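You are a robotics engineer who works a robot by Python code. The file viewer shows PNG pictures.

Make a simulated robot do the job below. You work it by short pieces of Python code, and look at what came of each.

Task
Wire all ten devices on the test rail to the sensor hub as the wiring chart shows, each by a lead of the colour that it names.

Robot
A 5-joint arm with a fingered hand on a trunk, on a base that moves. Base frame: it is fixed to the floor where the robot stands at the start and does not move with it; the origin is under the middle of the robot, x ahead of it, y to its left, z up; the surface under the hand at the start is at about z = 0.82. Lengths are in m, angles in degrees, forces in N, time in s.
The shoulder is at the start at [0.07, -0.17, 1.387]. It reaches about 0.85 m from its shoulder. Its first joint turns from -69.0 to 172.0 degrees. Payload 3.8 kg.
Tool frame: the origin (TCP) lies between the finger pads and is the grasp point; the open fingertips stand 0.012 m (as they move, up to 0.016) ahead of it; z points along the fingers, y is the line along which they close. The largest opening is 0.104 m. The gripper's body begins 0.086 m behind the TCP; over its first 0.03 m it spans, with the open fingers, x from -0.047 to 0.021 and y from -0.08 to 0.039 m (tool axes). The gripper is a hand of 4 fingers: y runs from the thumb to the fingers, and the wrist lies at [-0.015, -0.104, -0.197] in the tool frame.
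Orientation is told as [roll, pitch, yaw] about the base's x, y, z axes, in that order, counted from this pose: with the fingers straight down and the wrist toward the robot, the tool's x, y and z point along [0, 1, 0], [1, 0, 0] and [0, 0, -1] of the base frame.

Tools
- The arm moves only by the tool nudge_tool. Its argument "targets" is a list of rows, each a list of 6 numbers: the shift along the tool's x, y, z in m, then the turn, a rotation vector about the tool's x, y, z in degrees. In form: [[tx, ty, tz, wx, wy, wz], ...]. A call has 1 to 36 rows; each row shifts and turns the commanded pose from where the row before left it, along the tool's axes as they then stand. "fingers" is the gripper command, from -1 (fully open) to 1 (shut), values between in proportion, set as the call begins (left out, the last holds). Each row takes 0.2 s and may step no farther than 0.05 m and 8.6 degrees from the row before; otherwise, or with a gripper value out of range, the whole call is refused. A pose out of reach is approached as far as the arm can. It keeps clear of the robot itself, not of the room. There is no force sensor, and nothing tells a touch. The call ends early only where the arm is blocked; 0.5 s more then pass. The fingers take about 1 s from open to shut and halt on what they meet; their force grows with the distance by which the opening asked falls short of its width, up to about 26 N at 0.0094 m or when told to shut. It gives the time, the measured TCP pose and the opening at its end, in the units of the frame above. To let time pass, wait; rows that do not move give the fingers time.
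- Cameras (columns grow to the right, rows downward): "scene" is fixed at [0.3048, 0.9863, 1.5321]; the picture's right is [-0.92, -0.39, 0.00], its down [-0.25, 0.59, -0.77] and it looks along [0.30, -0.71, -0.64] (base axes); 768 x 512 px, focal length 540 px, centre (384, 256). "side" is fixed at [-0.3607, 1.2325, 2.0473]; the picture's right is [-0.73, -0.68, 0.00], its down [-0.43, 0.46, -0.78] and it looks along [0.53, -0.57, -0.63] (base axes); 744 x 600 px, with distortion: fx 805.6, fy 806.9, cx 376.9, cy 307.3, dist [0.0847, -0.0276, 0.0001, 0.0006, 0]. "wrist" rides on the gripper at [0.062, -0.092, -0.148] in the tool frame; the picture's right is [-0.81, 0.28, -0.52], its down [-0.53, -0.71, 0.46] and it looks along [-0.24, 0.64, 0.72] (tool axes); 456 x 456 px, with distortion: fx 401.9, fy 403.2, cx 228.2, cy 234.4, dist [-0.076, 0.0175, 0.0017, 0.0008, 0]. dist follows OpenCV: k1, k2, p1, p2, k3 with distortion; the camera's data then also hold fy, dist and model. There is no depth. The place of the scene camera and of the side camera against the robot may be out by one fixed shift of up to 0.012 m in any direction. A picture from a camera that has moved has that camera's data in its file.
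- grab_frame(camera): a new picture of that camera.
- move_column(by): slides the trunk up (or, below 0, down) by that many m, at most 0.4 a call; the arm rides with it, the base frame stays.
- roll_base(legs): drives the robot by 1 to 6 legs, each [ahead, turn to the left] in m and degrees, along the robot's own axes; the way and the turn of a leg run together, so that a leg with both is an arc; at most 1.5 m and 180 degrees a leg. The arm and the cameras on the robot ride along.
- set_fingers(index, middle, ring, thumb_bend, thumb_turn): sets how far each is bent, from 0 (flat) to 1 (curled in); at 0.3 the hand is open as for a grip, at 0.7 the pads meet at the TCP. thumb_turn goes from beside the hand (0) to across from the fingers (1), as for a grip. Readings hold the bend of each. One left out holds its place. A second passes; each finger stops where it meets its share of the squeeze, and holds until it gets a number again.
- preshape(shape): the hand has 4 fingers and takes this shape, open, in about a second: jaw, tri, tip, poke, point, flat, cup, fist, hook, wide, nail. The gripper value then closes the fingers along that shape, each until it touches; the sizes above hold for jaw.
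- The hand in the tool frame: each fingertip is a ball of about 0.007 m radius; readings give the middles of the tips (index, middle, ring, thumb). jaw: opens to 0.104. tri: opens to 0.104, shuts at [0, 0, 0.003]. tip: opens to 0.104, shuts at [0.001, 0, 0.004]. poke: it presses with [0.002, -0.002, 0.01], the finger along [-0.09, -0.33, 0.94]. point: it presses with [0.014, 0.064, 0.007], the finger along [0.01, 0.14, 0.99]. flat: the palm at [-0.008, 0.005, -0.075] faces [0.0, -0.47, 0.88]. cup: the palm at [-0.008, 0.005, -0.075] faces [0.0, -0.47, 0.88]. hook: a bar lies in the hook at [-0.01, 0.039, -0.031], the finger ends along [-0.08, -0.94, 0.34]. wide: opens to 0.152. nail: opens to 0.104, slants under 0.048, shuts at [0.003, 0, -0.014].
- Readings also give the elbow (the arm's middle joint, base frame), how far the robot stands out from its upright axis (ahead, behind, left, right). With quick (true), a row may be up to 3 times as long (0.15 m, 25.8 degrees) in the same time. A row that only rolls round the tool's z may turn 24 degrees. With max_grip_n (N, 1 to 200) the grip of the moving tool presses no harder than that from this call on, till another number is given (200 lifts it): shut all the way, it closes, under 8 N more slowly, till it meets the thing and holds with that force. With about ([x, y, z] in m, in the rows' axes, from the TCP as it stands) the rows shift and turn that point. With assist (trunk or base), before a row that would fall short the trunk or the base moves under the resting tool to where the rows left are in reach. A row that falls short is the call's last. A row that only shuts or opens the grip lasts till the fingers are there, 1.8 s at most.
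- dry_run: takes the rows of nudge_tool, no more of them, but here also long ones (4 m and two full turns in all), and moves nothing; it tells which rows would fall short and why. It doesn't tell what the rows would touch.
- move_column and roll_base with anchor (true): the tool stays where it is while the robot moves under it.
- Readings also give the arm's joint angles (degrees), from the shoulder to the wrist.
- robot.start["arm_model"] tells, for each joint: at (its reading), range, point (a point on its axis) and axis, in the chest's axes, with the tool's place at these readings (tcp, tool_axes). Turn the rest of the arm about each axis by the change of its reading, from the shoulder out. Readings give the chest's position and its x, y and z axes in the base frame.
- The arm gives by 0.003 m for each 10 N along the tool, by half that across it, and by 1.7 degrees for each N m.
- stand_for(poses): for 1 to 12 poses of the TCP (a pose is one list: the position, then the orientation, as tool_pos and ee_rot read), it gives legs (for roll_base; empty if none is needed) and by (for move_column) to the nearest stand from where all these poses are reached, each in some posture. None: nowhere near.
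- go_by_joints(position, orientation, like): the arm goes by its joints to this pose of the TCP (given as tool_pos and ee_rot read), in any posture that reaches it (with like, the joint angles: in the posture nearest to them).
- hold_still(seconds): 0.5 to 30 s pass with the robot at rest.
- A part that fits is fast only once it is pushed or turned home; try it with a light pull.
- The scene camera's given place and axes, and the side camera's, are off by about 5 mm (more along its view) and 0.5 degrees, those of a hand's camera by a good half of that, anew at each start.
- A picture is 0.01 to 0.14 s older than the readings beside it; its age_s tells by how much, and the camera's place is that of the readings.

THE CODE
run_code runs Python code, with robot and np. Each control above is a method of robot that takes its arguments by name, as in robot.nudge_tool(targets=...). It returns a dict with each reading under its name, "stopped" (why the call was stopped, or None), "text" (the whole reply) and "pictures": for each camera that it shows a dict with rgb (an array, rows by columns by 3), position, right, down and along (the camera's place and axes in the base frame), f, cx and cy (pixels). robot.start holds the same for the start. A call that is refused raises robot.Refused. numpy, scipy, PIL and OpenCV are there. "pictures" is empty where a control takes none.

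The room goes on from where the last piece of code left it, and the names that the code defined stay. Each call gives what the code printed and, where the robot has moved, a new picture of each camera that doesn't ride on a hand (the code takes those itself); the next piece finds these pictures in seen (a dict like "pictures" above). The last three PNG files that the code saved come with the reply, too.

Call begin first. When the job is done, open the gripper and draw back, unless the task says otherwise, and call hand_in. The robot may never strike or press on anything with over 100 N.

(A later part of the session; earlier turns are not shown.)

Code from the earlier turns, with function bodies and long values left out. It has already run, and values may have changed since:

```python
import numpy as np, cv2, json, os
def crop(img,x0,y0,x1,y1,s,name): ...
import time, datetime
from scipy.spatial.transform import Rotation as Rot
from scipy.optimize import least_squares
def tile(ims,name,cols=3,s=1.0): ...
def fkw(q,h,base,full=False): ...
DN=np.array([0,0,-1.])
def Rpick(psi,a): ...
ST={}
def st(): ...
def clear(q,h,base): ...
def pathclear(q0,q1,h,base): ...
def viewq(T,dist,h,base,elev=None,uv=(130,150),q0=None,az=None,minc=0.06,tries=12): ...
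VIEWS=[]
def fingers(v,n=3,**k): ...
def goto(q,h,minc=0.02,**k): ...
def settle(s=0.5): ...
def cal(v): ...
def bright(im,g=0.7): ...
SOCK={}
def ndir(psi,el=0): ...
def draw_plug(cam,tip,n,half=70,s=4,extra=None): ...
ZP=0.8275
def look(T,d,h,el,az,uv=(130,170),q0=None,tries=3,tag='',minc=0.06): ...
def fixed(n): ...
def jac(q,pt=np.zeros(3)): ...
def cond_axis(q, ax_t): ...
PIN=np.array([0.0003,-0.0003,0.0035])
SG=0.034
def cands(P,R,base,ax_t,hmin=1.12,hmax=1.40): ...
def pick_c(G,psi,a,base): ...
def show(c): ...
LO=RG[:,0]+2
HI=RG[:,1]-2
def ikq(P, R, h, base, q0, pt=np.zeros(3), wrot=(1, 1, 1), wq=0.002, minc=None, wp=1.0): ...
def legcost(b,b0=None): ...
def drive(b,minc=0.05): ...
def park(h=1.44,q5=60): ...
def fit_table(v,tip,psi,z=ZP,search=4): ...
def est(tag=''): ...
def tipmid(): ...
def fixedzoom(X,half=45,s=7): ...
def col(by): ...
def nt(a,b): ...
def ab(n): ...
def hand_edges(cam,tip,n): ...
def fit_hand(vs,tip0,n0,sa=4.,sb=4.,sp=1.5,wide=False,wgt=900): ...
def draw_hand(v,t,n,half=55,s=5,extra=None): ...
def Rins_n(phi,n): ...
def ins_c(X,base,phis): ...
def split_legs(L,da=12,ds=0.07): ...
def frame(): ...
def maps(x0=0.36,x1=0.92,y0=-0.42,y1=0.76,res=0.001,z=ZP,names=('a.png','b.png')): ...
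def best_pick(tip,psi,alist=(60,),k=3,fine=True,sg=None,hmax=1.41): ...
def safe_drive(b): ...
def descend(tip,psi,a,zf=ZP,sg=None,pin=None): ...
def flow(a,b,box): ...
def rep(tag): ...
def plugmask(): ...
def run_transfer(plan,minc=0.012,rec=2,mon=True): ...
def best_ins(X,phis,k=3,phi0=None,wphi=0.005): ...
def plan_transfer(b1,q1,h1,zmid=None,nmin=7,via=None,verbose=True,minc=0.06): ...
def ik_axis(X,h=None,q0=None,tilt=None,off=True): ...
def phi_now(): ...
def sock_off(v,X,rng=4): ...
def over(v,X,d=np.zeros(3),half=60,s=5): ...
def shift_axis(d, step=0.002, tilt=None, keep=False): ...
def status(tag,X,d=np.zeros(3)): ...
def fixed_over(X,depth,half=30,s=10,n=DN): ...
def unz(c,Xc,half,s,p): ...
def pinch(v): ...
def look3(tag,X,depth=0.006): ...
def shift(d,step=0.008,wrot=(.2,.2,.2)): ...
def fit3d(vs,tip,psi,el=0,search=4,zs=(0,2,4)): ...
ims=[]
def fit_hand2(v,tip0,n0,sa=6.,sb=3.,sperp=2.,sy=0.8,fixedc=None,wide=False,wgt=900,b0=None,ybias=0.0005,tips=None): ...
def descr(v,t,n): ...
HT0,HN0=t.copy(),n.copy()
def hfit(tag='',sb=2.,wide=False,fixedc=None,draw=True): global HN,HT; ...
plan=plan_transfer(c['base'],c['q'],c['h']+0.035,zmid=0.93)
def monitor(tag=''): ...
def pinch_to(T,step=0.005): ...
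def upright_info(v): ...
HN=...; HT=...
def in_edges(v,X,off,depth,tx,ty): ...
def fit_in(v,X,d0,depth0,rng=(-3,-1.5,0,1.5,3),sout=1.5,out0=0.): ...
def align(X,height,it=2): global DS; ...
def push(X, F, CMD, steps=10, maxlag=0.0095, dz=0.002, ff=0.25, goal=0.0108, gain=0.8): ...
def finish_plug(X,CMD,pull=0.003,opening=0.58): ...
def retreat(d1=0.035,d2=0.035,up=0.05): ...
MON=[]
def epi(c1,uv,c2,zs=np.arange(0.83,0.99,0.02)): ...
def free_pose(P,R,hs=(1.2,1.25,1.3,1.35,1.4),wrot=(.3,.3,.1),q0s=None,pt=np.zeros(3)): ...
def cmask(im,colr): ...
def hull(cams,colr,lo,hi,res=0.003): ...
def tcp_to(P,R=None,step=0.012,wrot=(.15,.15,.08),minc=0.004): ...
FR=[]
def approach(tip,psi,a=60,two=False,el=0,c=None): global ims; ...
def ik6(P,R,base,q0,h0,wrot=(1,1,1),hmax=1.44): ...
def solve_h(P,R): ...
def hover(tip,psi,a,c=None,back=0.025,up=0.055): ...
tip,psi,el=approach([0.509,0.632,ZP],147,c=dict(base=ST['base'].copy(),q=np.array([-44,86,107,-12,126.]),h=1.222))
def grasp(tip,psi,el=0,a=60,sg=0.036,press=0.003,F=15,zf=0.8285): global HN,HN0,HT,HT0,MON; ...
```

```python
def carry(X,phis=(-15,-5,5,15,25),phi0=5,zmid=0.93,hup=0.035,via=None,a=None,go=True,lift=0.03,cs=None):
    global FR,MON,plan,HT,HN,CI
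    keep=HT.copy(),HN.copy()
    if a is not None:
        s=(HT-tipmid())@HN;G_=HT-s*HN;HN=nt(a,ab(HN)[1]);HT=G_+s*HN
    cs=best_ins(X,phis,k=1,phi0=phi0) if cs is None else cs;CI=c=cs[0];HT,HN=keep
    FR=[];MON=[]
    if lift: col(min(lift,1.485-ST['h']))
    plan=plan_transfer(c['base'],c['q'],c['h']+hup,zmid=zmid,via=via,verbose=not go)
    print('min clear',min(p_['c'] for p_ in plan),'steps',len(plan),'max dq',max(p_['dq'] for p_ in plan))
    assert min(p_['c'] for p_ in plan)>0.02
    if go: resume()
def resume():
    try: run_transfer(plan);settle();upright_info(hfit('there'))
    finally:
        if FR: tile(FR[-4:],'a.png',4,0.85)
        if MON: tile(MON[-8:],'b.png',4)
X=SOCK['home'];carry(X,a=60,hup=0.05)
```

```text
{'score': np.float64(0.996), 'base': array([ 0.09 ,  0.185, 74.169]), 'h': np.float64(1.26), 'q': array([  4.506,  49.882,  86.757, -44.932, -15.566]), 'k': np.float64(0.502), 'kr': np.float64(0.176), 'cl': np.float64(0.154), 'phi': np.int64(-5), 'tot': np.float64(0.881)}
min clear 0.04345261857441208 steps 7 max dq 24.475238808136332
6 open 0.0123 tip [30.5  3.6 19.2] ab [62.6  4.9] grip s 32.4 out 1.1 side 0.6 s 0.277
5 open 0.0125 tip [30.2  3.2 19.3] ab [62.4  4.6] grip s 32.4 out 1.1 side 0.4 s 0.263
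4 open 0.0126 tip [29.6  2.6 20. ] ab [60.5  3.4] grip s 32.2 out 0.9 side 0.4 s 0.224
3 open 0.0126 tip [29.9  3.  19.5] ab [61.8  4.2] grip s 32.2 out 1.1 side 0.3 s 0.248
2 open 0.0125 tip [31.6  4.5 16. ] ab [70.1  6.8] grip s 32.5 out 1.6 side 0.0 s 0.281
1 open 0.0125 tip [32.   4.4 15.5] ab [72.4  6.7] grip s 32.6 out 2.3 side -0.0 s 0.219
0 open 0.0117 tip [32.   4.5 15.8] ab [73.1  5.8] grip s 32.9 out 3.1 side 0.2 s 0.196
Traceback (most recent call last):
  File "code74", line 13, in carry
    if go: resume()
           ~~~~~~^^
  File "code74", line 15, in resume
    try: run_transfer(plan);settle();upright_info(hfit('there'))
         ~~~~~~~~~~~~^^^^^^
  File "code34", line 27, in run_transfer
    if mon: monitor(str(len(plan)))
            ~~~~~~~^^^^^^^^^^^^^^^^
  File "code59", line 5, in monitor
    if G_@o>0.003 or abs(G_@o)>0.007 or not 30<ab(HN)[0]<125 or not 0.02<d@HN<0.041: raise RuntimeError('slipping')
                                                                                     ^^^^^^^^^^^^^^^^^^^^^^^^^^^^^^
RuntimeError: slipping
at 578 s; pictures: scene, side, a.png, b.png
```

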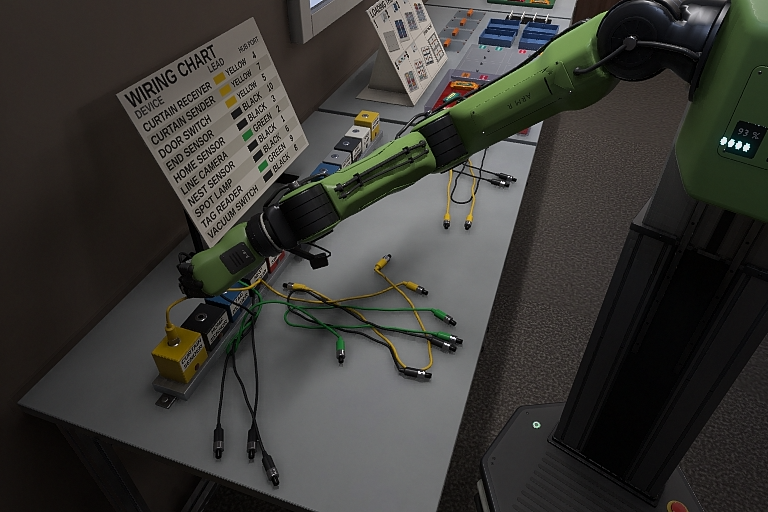

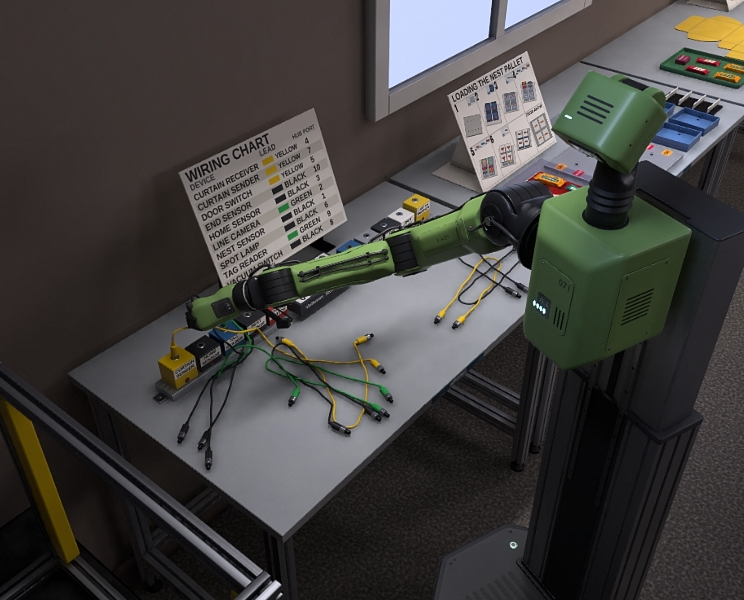

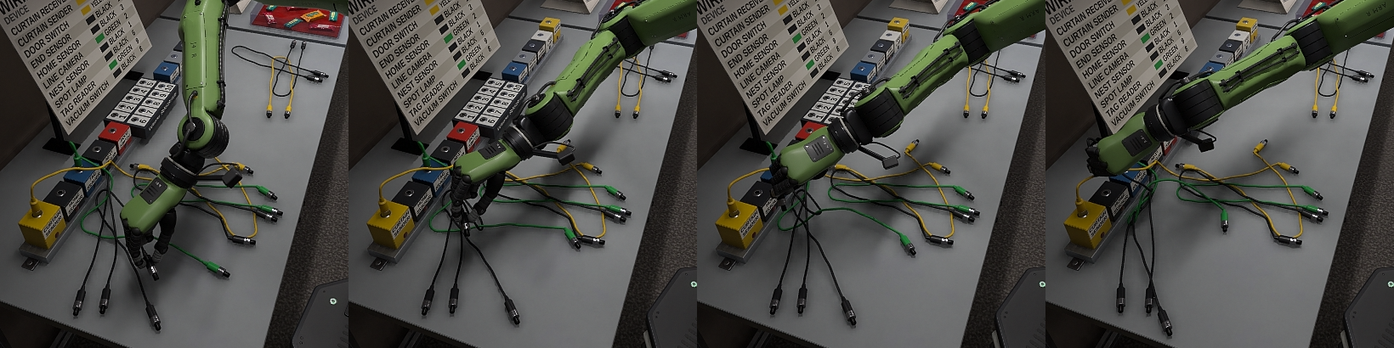

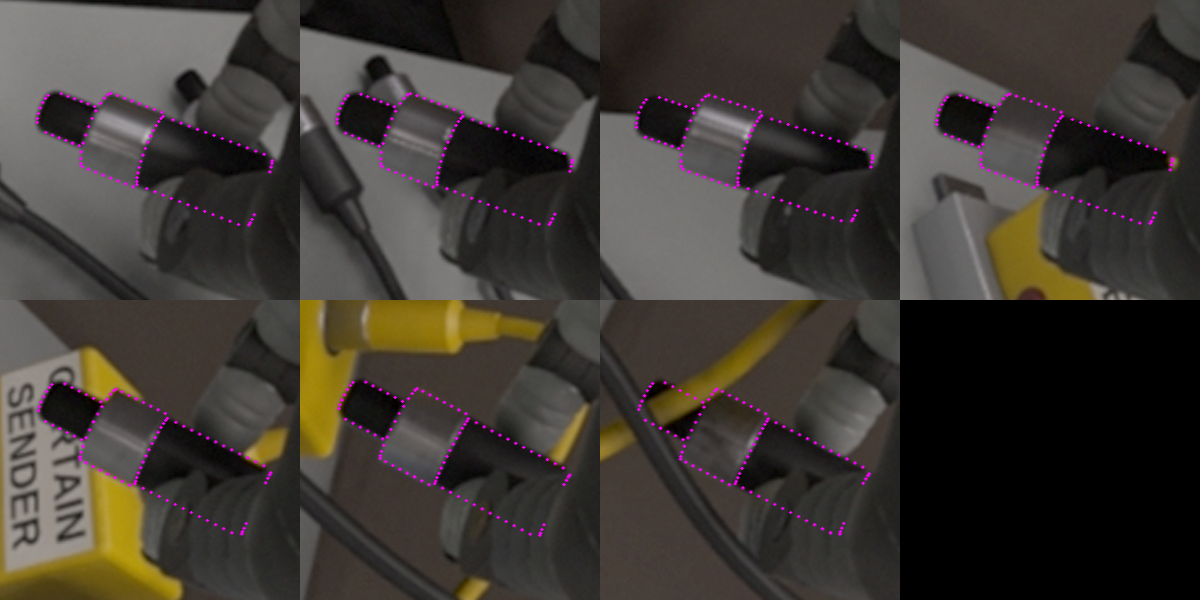

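```python
HT=np.array([0.0319,0.0044,0.0156]);HN=nt(71.5,6.5);v=est();upright_info(v)
tile([cv2.resize(bright(v['rgb'],0.6),(600,600),interpolation=cv2.INTER_CUBIC),over(v,X,np.zeros(3),75,4)],'a.png',2);tile(fixedzoom(X+[0,0,0.03],50,6),'b.png',2)
```

```text
tip-X [-5.9  1.8 50.9] n [-0.19  0.09 -0.98] tilt 12.2 phi -7
at 578 s; pictures: a.png, b.png
```

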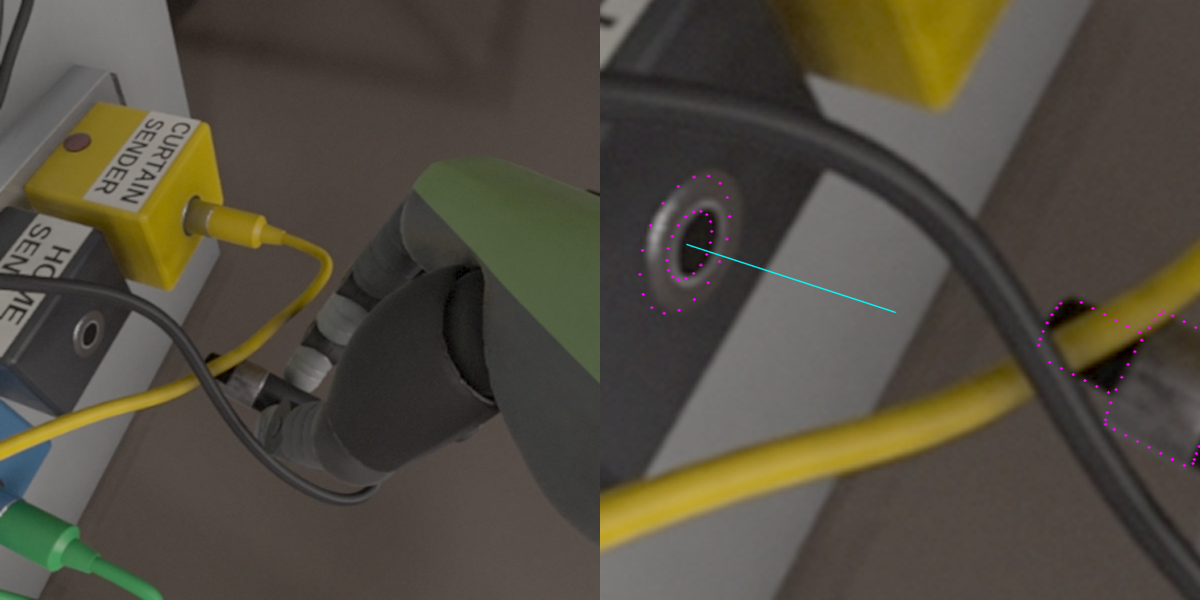

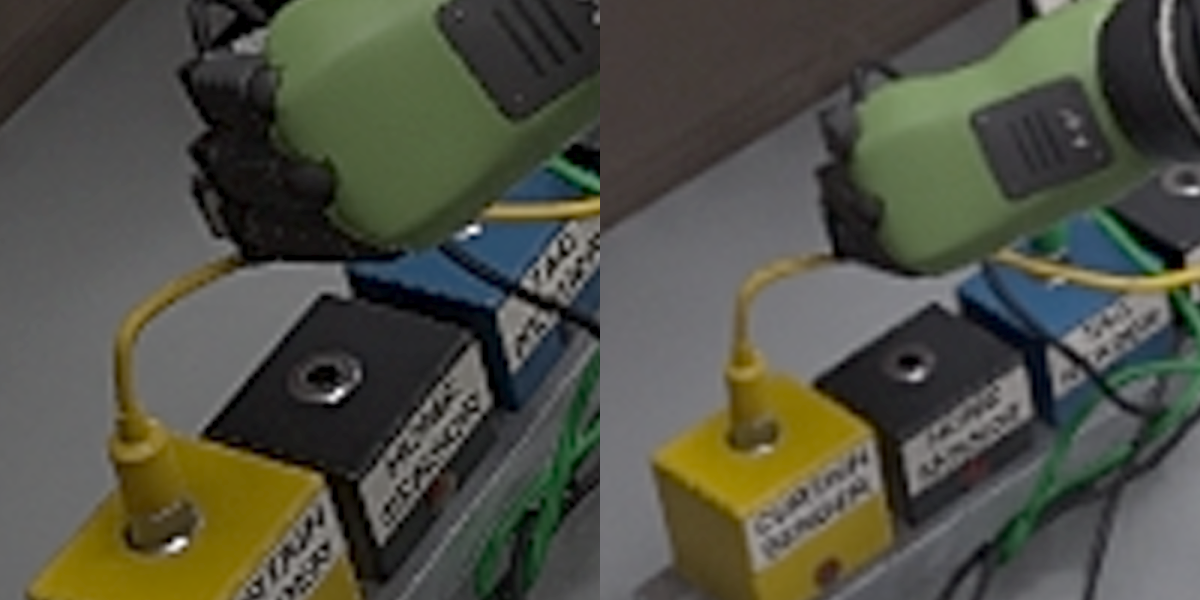

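```python
MON=[];ims=[]
def tip_to(T,step=0.004,vn=None):
    # move the plug's tip to T; the hand is turned so that the tool direction vn (default: the plug) points straight down
    global HN
    v=est();d=np.array(T)-(v['Pm']+v['Rm']@HT);keep=HN
    if vn is not None: HN=vn
    try: r=shift_axis(d,step,tilt=DN)
    finally: HN=keep
    if r['stopped']: raise RuntimeError(r['stopped'])
    settle()
VN=nt(62,6.5)
tip_to(X+[-0.045,0,0.052],vn=VN);ims.append(est()['rgb'])
tip_to(X+[-0.045,0,0.012],vn=VN);ims.append(est()['rgb'])
tip_to(X+[0.0,0,0.012],vn=VN);v=hfit('over');ims.append(v['rgb']);upright_info(v)
tile([bright(i,0.6) for i in ims],'a.png',3);tile([over(v,X,np.zeros(3),60,5)]+fixedzoom(X+[0,0,0.03],50,6),'b.png',3,0.75)
```

```text
over open 0.0118 tip [31.5  3.  15.7] ab [72.5  3.8] grip s 33.0 out 2.7 side 0.0 s 0.187
   tip-X [-0.1 -0.9 12. ] n [-0.18 -0.04 -0.98] tilt 10.8 phi -3
at 589 s; pictures: scene, side, a.png, b.png
```

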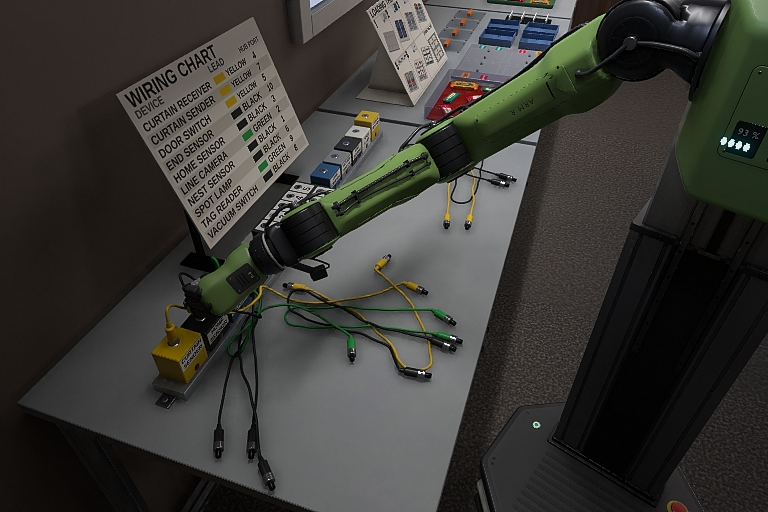

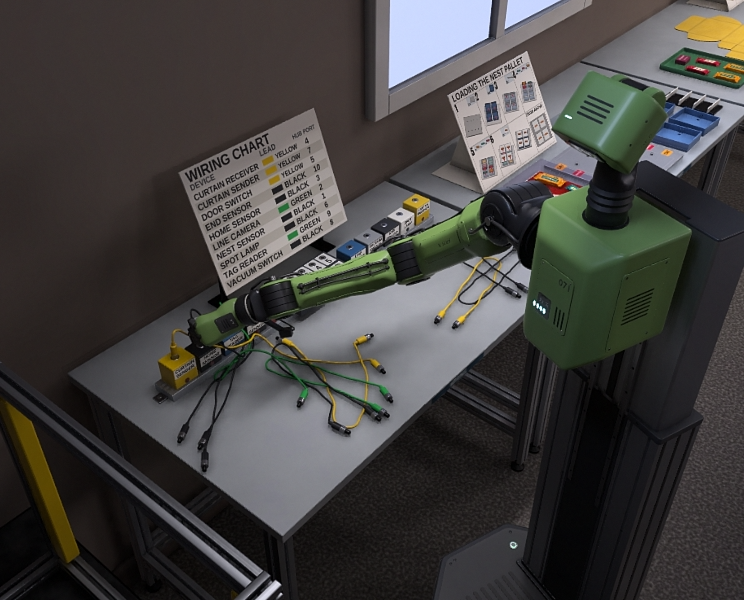

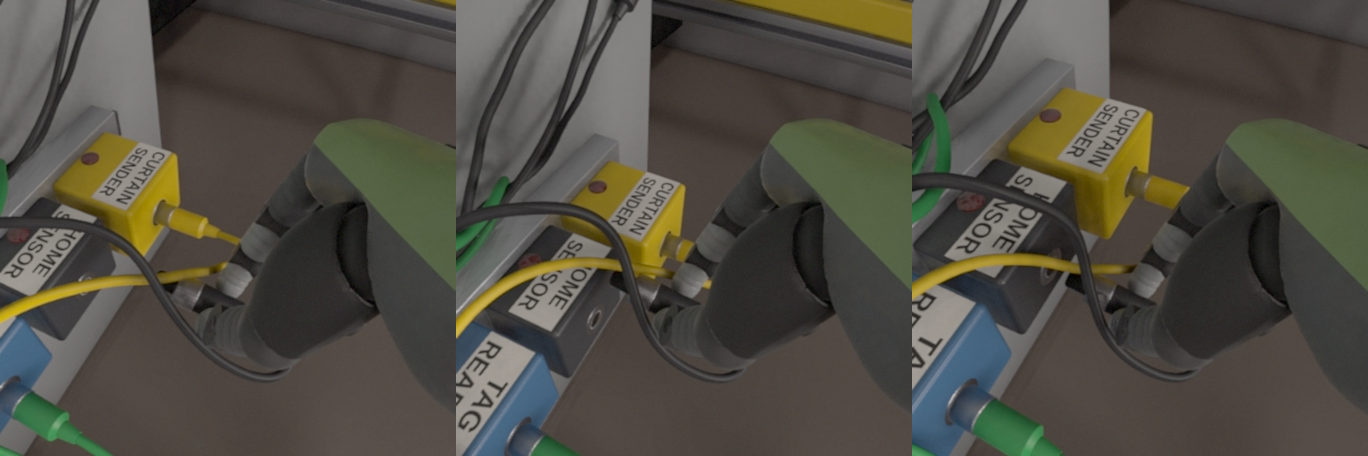

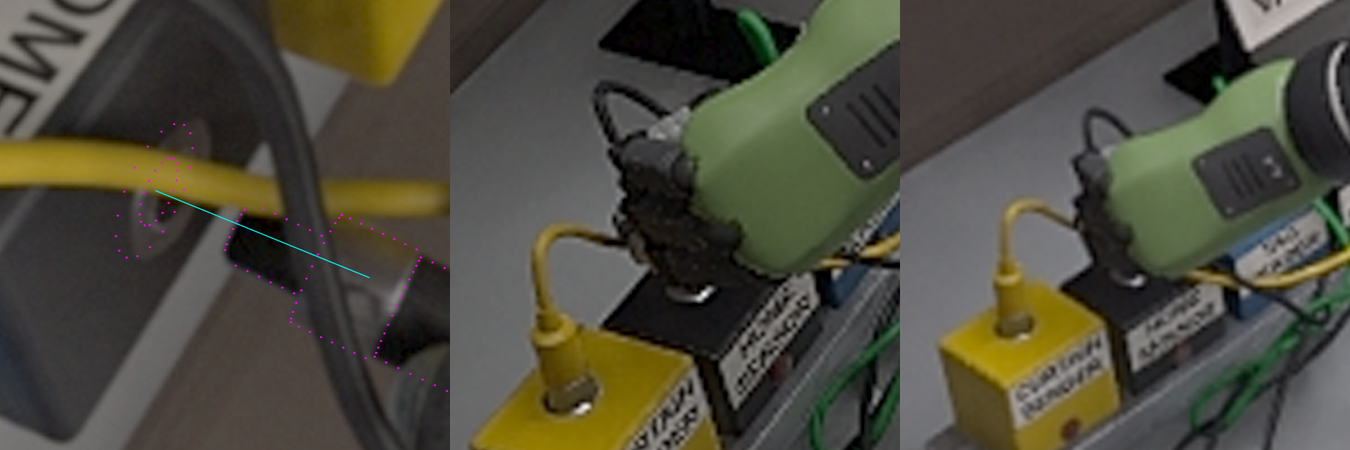

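```python
def move_pinch(d,step=0.001):
    # shift the pinch by d, the hand's tilt kept (yaw free)
    global HN,HT
    keep=HT,HN;HT=tipmid();HN=ST['R'].T@DN
    try: r=shift_axis(d,step)
    finally: HT,HN=keep
    return r
def showF(F,v,tag=''): print(tag,'depth %.1f'%(F['depth']*1000),'tilt',np.round(F['tilt'],1),'grip s %.1f'%(F['s']*1000),'pinch-X',np.round((pinch(v)-X)*1000,1),'open',ST['r']['opening'],'sc %.2f'%F['score'])
MON=[];DS,s_=sock_off(v,X,3);print(DS,s_)
DS=np.array([0,0,0.001])
tip_to(X+DS+[0,0,0.004],0.002,vn=nt(62,4.5));v=hfit('4mm');upright_info(v);MON[-1]=cv2.resize(over(v,X,DS,45,3.5),(315,315))
e=X+DS-(v['Pm']+v['Rm']@HT);move_pinch(e+[0,0,-0.0025]);settle();v=est();F=fit_in(v,X,DS,0.0025,out0=2);MON.append(F['im']);showF(F,v,'in')
nw=v['Rm']@HN;L=(HT-tipmid())@HN;move_pinch(np.r_[nw[:2]*L,-0.0008]);settle();v=est();F=fit_in(v,X,DS,0.004,out0=2);MON.append(F['im']);showF(F,v,'upright')
tile(MON,'a.png',3,1.4)
```

```text
[-0.0003  0.0009  0.0018] 0.15913408046740551
4mm open 0.0119 tip [31.9  2.5 15.2] ab [74.2  2.5] grip s 33.1 out 3.0 side 0.2 s 0.184
   tip-X [-1.  -0.3  5.5] n [-0.21 -0.04 -0.98] tilt 12.5 phi -1
in depth 1.0 tilt [12.6  2.2] grip s 32.6 pinch-X [ 4.9  3.4 31.2] open 0.011 sc 0.17
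upright depth 9.2 tilt [ 1.  -2.3] grip s 39.9 pinch-X [-1.1 -2.2 30.7] open 0.0 sc 0.10
at 600 s; pictures: scene, side, a.png
```

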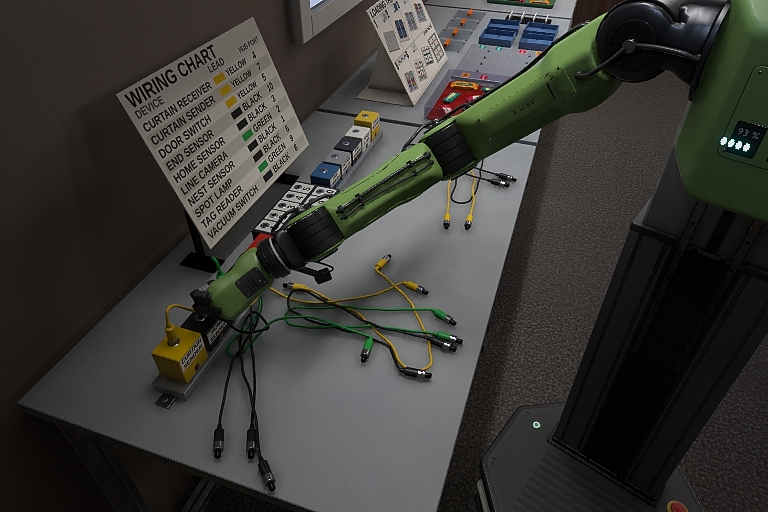

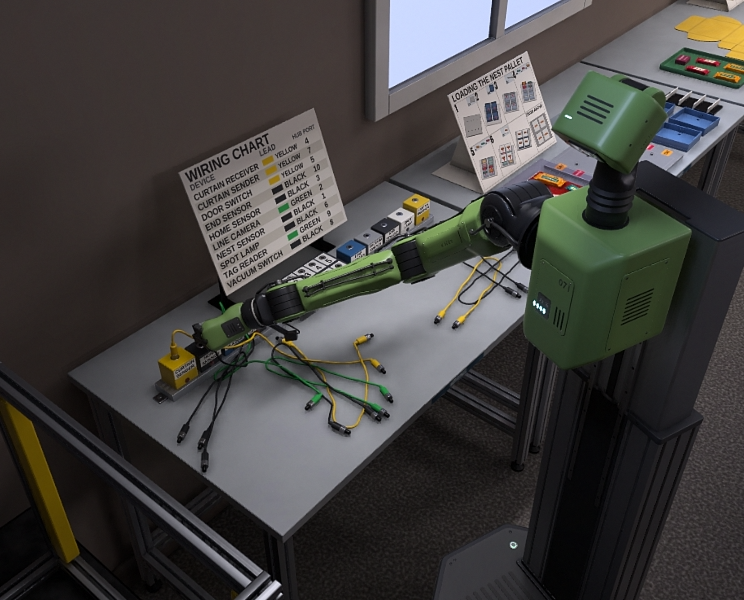

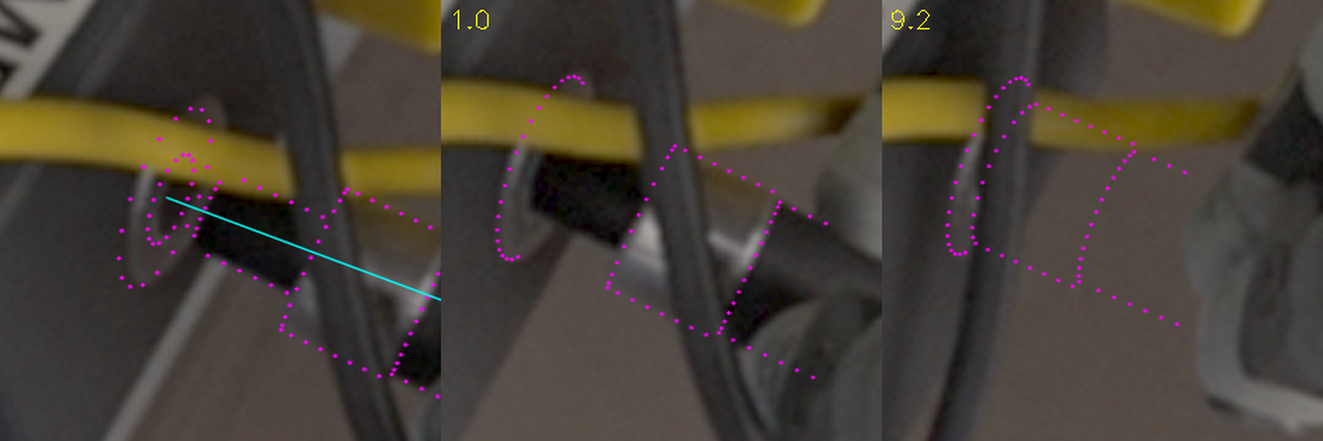

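```python
v0=est();fingers(0.5,4);shift(-0.03*ST['R'][:,2]);shift([-0.03,0,0.05]);settle();v1=est()
goto([-50,90,110,-30,30],1.46,0.03);st()
tile([bright(x['rgb'],0.6) for x in(v0,v1)],'a.png',2,1.4)
c_=fixed('scene');crop(bright(c_['rgb']),120,220,400,500,4,'b.png');c_=fixed('side');crop(bright(c_['rgb']),130,280,370,490,5,'c.png')
```

```text
t 613.6 stop None P [0.6771 0.4122 1.0411] rpy [-40.5, 16.9, 111.5] q [-50.   89.6 109.6 -29.3  29.4] h 1.4605 base [ 0.0901  0.1861 74.0499] open 0.0258
at 614 s; pictures: scene, side, a.png, b.png, c.png
```

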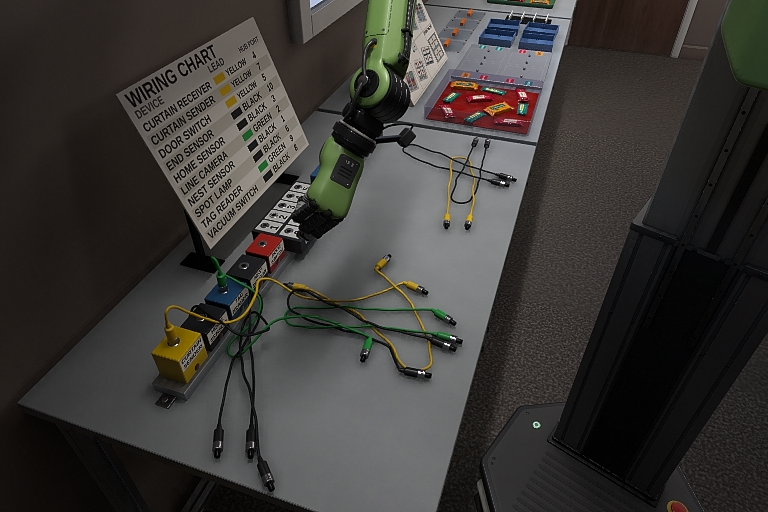

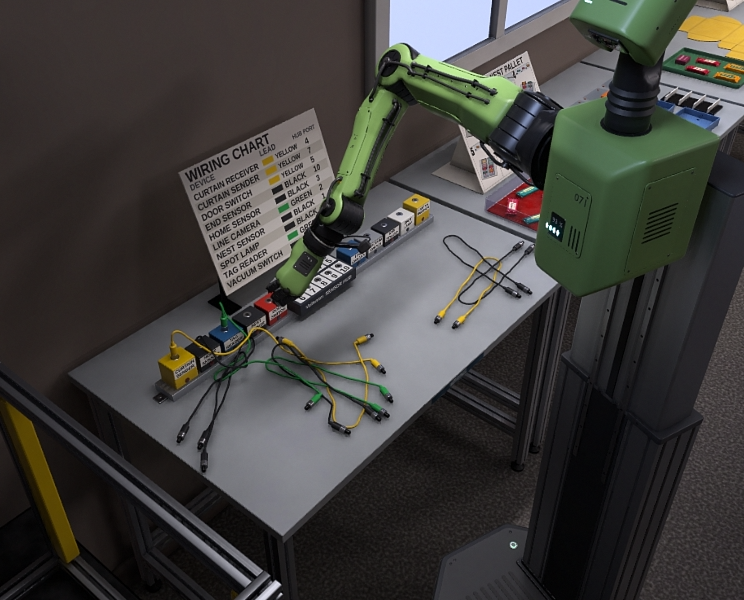

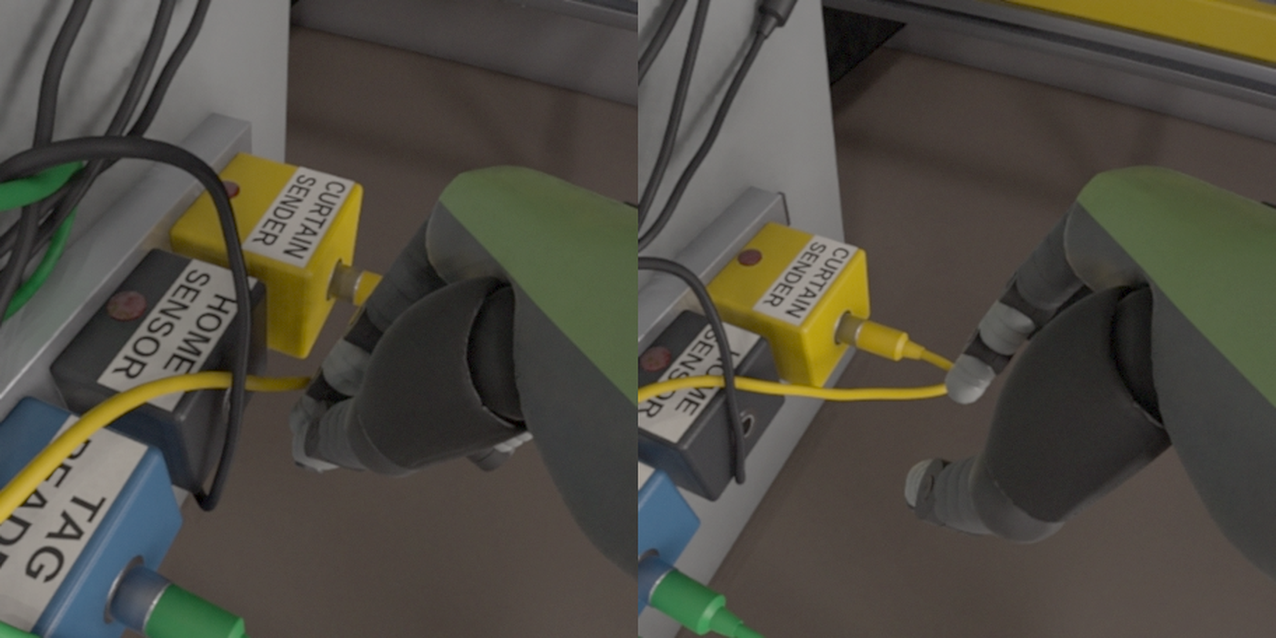

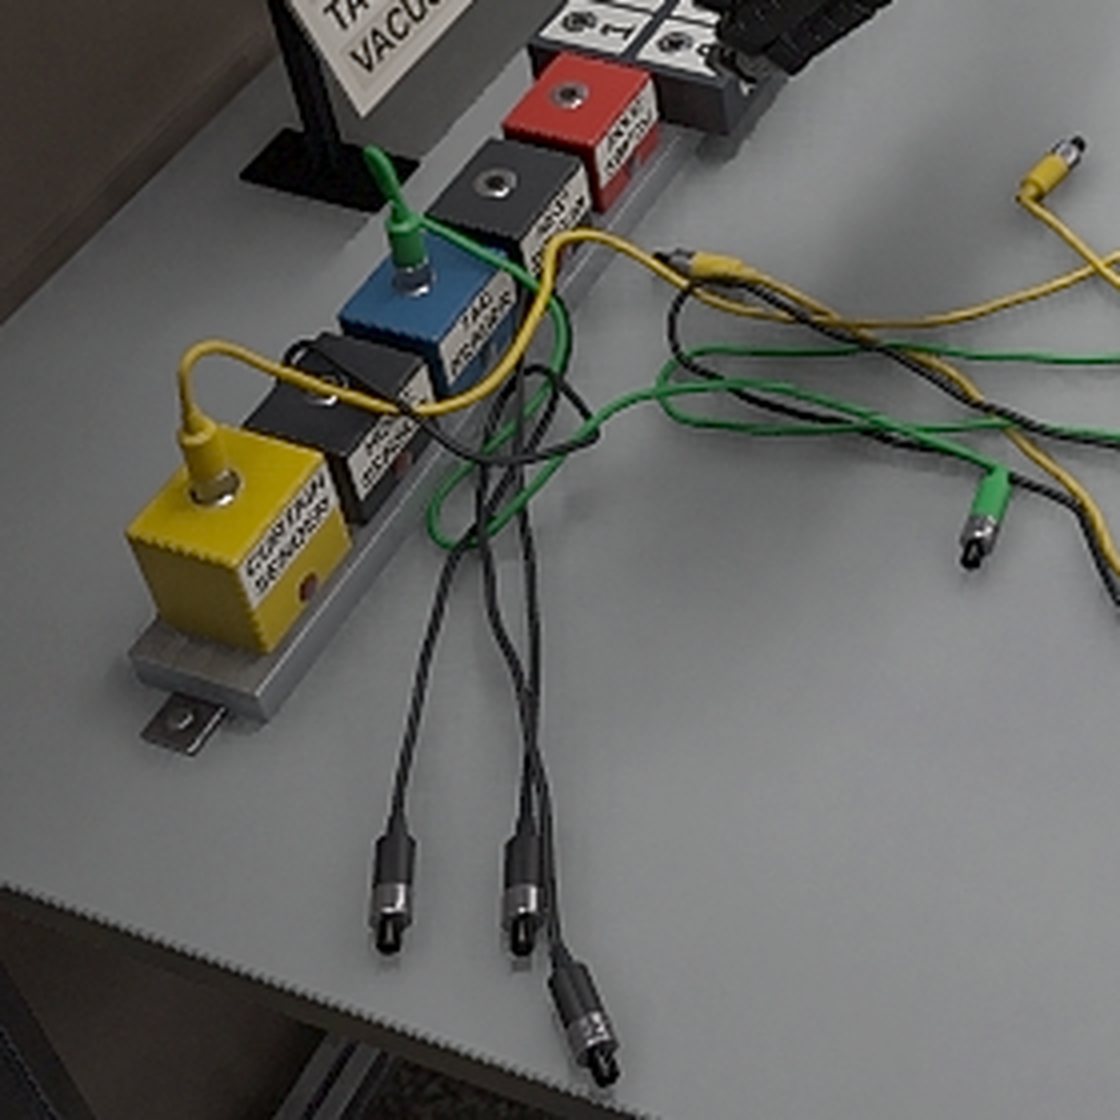

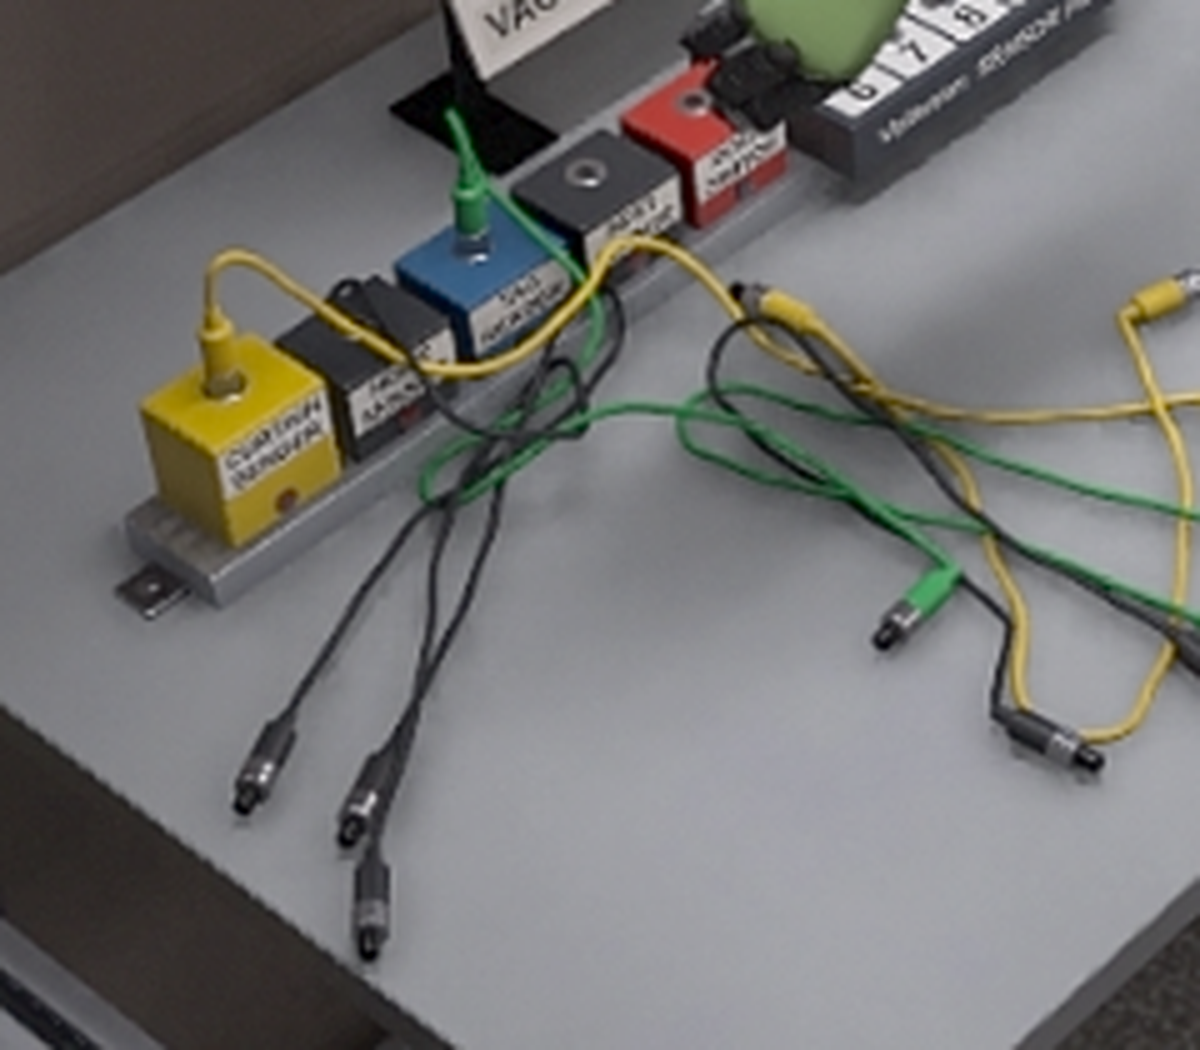

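```python
t_,n_=np.array([0.029,-0.001,0.023]),nt(57,0)
for i,v in enumerate(VIEWS):
    v['i']=i
idx=[i for i,v in enumerate(VIEWS) if v['tag'] in('down','pressed')];print(idx,len(VIEWS))
def gap(v): return np.linalg.norm(v['tips'][0]-v['tips'][3])*1000
i0=idx[0]
for i in list(range(i0-4,i0-2))+list(range(i0+6,i0+32)):
    v=VIEWS[i]
    if not 15<gap(v)<30: continue
    if i==i0+6: t_,n_=np.array([0.028,0.001,0.022]),nt(58,2)
    t_,n_,s_=fit_hand2(v,t_,n_,ybias=0.0002,sperp=2,sb=4);print(i,v['tag'],'gap %.1f'%gap(v),descr(v,t_,n_),'%.2f'%s_)
```

```text
[30, 75, 76, 99, 100, 152, 153] 177
26  gap 23.5 tip [29.1 -2.  23.2] ab [56.5 -2.1] grip s 33.5 out 1.4 side 0.5 0.28
36  gap 25.5 tip [27.5  3.7 23.4] ab [56.2  1.8] grip s 33.2 out 1.3 side 0.1 0.25
37  gap 26.3 tip [26.6  1.8 24. ] ab [56.1  1.2] grip s 32.5 out 2.1 side -0.2 0.26
38  gap 26.3 tip [26.7  1.8 24.1] ab [56.3  0.9] grip s 32.5 out 2.2 side -0.0 0.26
39  gap 26.3 tip [26.7  1.8 24.1] ab [56.5  1. ] grip s 32.6 out 2.3 side -0.0 0.26
40  gap 26.3 tip [26.7  1.8 24.2] ab [56.5  1. ] grip s 32.6 out 2.4 side 0.0 0.26
41  gap 26.3 tip [26.7  1.8 24.1] ab [56.5  0.9] grip s 32.6 out 2.3 side 0.0 0.26
42  gap 26.3 tip [26.7  2.  24.2] ab [56.7  0. ] grip s 32.6 out 2.5 side 0.7 0.27
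43  gap 26.3 tip [26.8  1.7 24.3] ab [56.6 -0.3] grip s 32.7 out 2.5 side 0.6 0.27
44  gap 26.9 tip [27.7  3.8 23.9] ab [57.5  3.8] grip s 33.0 out 2.2 side 0.6 0.27
45  gap 24.6 tip [27.5  2.7 23.8] ab [58.2  2. ] grip s 33.1 out 2.9 side 0.3 0.27
46  gap 26.0 tip [27.2  3.1 23.3] ab [57.7  2.3] grip s 33.0 out 2.0 side 0.9 0.26
47  gap 26.1 tip [27.   1.9 23.2] ab [57.9  0.6] grip s 32.9 out 2.0 side 0.6 0.27
48 6 gap 24.6 tip [27.1  1.9 24.2] ab [61.3  1.1] grip s 32.6 out 5.0 side -0.2 0.24
49 5 gap 24.6 tip [27.3  3.7 24.1] ab [63.   2.8] grip s 32.7 out 5.6 side 0.7 0.22
50 4 gap 24.6 tip [28.3  3.2 21.2] ab [64.1  2.1] grip s 32.1 out 3.3 side 0.5 0.23
51 3 gap 24.6 tip [29.2  3.4 19.2] ab [67.4  3.1] grip s 31.9 out 3.0 side 0.1 0.26
52 2 gap 24.6 tip [29.8  3.3 17.7] ab [70.1  3.6] grip s 31.9 out 2.8 side -0.2 0.25
53 1 gap 25.0 tip [30.7  4.4 15.5] ab [75.8  5.3] grip s 31.3 out 3.5 side -0.2 0.20
54 a gap 25.0 tip [30.7  4.5 15.5] ab [76.3  5.3] grip s 31.3 out 3.9 side -0.1 0.20
55 b gap 25.0 tip [30.7  4.6 15.7] ab [76.3  5.3] grip s 31.3 out 4.1 side -0.0 0.20
56 c gap 25.0 tip [31.3  3.9 14.5] ab [78.5  4. ] grip s 31.5 out 4.0 side -0.0 0.20
57 12N gap 24.5 tip [31.3  3.6 14.2] ab [78.9  3.5] grip s 31.7 out 4.4 side 0.1 0.20
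58 12N gap 24.5 tip [31.3  3.6 14.1] ab [78.9  3.5] grip s 31.7 out 4.3 side 0.1 0.20
59  gap 24.5 tip [31.3  3.3 14. ] ab [78.5  3.1] grip s 31.7 out 4.0 side 0.1 0.19
60  gap 24.5 tip [31.4  3.2 13.7] ab [78.9  2.9] grip s 31.7 out 3.9 side 0.1 0.20
61  gap 23.8 tip [31.6  1.9 13.7] ab [79.1  0.9] grip s 31.5 out 4.4 side 0.2 0.17
at 614 s; pictures: none, as the robot has not moved
```

```python
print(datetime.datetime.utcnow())
ims=[]
def lookdown(T,d=0.27,el=70,az=None,h=None,uv=(130,170),q0s=None,tag='look',minc=0.06):
    best=None
    for hh in ([h] if h else [1.33,1.44]):
        for q0 in (q0s or [[-45,90,105,-30,-60],[0,40,80,-50,-60],[-10,50,90,-50,120],[-45,90,100,-30,60]]):
            q,c=viewq(T,d,hh,ST['base'],elev=el,az=az,uv=uv,tries=1,q0=q0,minc=minc);c+=0.0015*np.abs(q-ST['q']).sum()
            if best is None or c<best[0]: best=(c,q,hh)
    c,q,hh=best;print('look cost %.2f'%c,np.round(q),hh);assert clear(q,hh,ST['base'])>0.035
    r=goto(q,hh,0.03);settle();v=est(tag);ims.append(bright(v['rgb'],0.6));return v
va=lookdown([0.845,0.52,0.88],0.30,80,minc=0.09)
vb=lookdown([0.76,0.48,0.85],0.27,65,minc=0.09)
tile(ims,'a.png',2,1.7)
```

```text
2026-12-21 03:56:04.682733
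look cost 0.81 [  63.   32.   25.  -79. -140.] 1.33
Traceback (most recent call last):
  File "code80", line 12, in <module>
    va=lookdown([0.845,0.52,0.88],0.30,80,minc=0.09)
  File "code80", line 11, in lookdown
    r=goto(q,hh,0.03);settle();v=est(tag);ims.append(bright(v['rgb'],0.6));return v
  File "code11", line 5, in goto
    assert pathclear(ST['q'],q,hh,ST['base'])>minc,'no clear path'
           ^^^^^^^^^^^^^^^^^^^^^^^^^^^^^^^^^^^^^^^
AssertionError: no clear path
at 614 s; pictures: none, as the robot has not moved
```

```python
import inspect, time
maps()
```

```text
at 614 s; pictures: a.png, b.png
```

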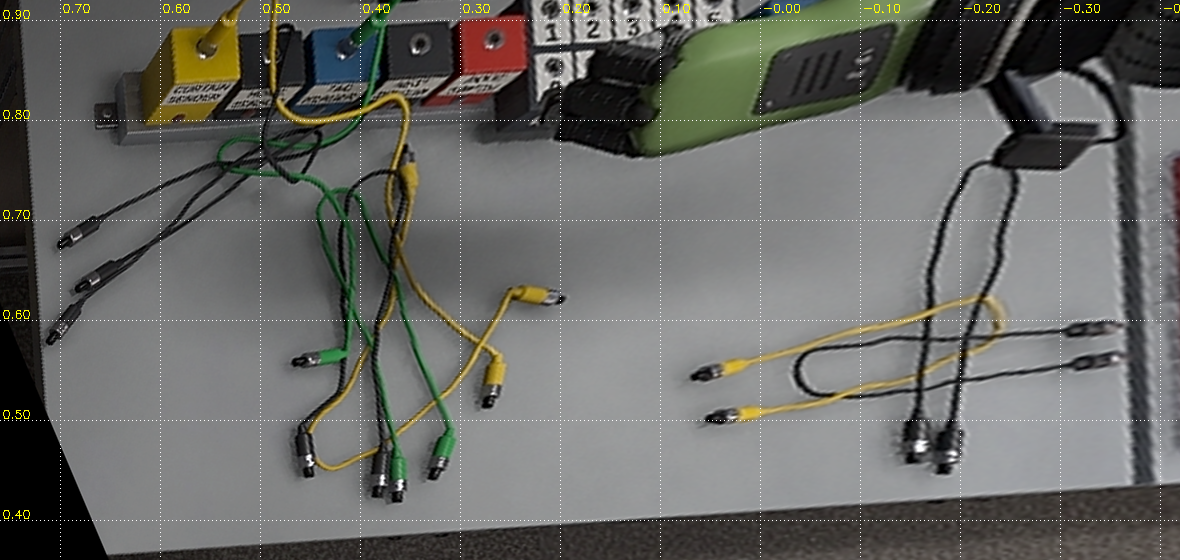

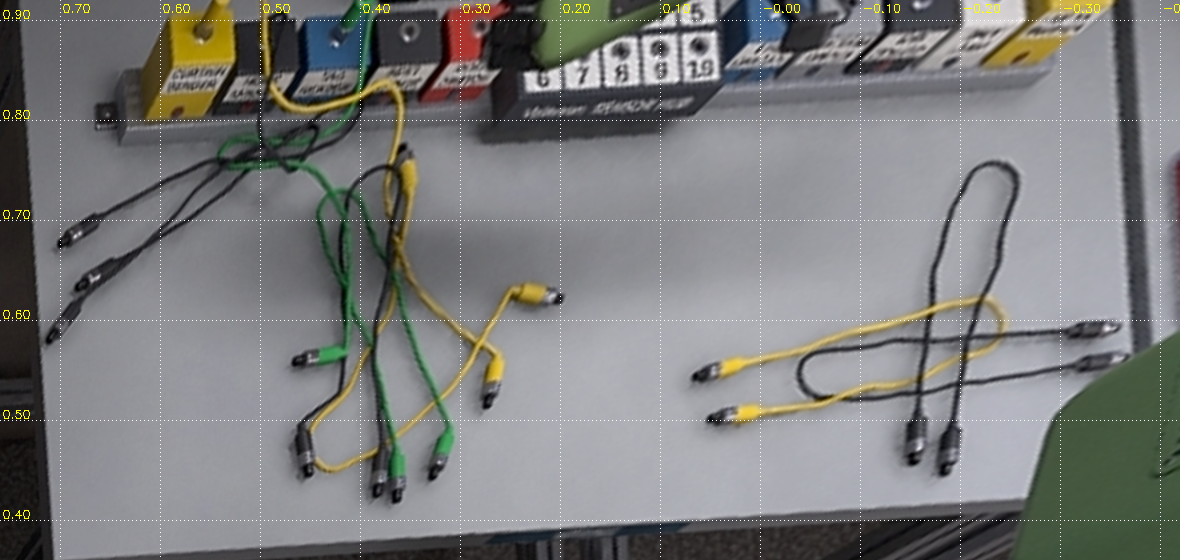

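```python
def canpath(q,h,minc=0.03):
    return pathclear(ST['q'],q,max(1.46,ST['h']),ST['base'])>minc or pathclear(ST['q'],q,max(h,ST['h']),ST['base'])>minc
def lookdown(T,d=0.27,el=70,az=None,h=None,uv=(130,170),q0s=None,tag='look',minc=0.06,go=True):
    out=[]
    for hh in ([h] if h else [1.33,1.44]):
        for q0 in (q0s or [ST['q'],[-45,90,105,-30,-60],[0,40,80,-50,-60],[-10,50,90,-50,120],[-45,90,100,-30,60],[-10,50,70,-30,40]]):
            q,c=viewq(T,d,hh,ST['base'],elev=el,az=az,uv=uv,tries=1,q0=q0,minc=minc)
            if clear(q,hh,ST['base'])>0.035 and canpath(q,hh): out.append((c+0.0015*np.abs(q-ST['q']).sum(),q,hh))
    out.sort(key=lambda o:o[0]);c,q,hh=out[0];print('look cost %.2f'%c,np.round(q),hh)
    if not go: return
    r=goto(q,hh,0.03);settle();v=est(tag);ims.append(bright(v['rgb'],0.6));return v
ims=[]
v1=lookdown([0.81,0.50,0.87],0.27,el=60)
tile(ims,'a.png',1,2)
print(v1['position'],v1['along'])
```

```text
look cost 0.20 [-58. 117.  81.   4.   2.] 1.33
[0.7635 0.3749 1.1031] [ 0.1201  0.7005 -0.7035]
at 619 s; pictures: scene, side, a.png
```

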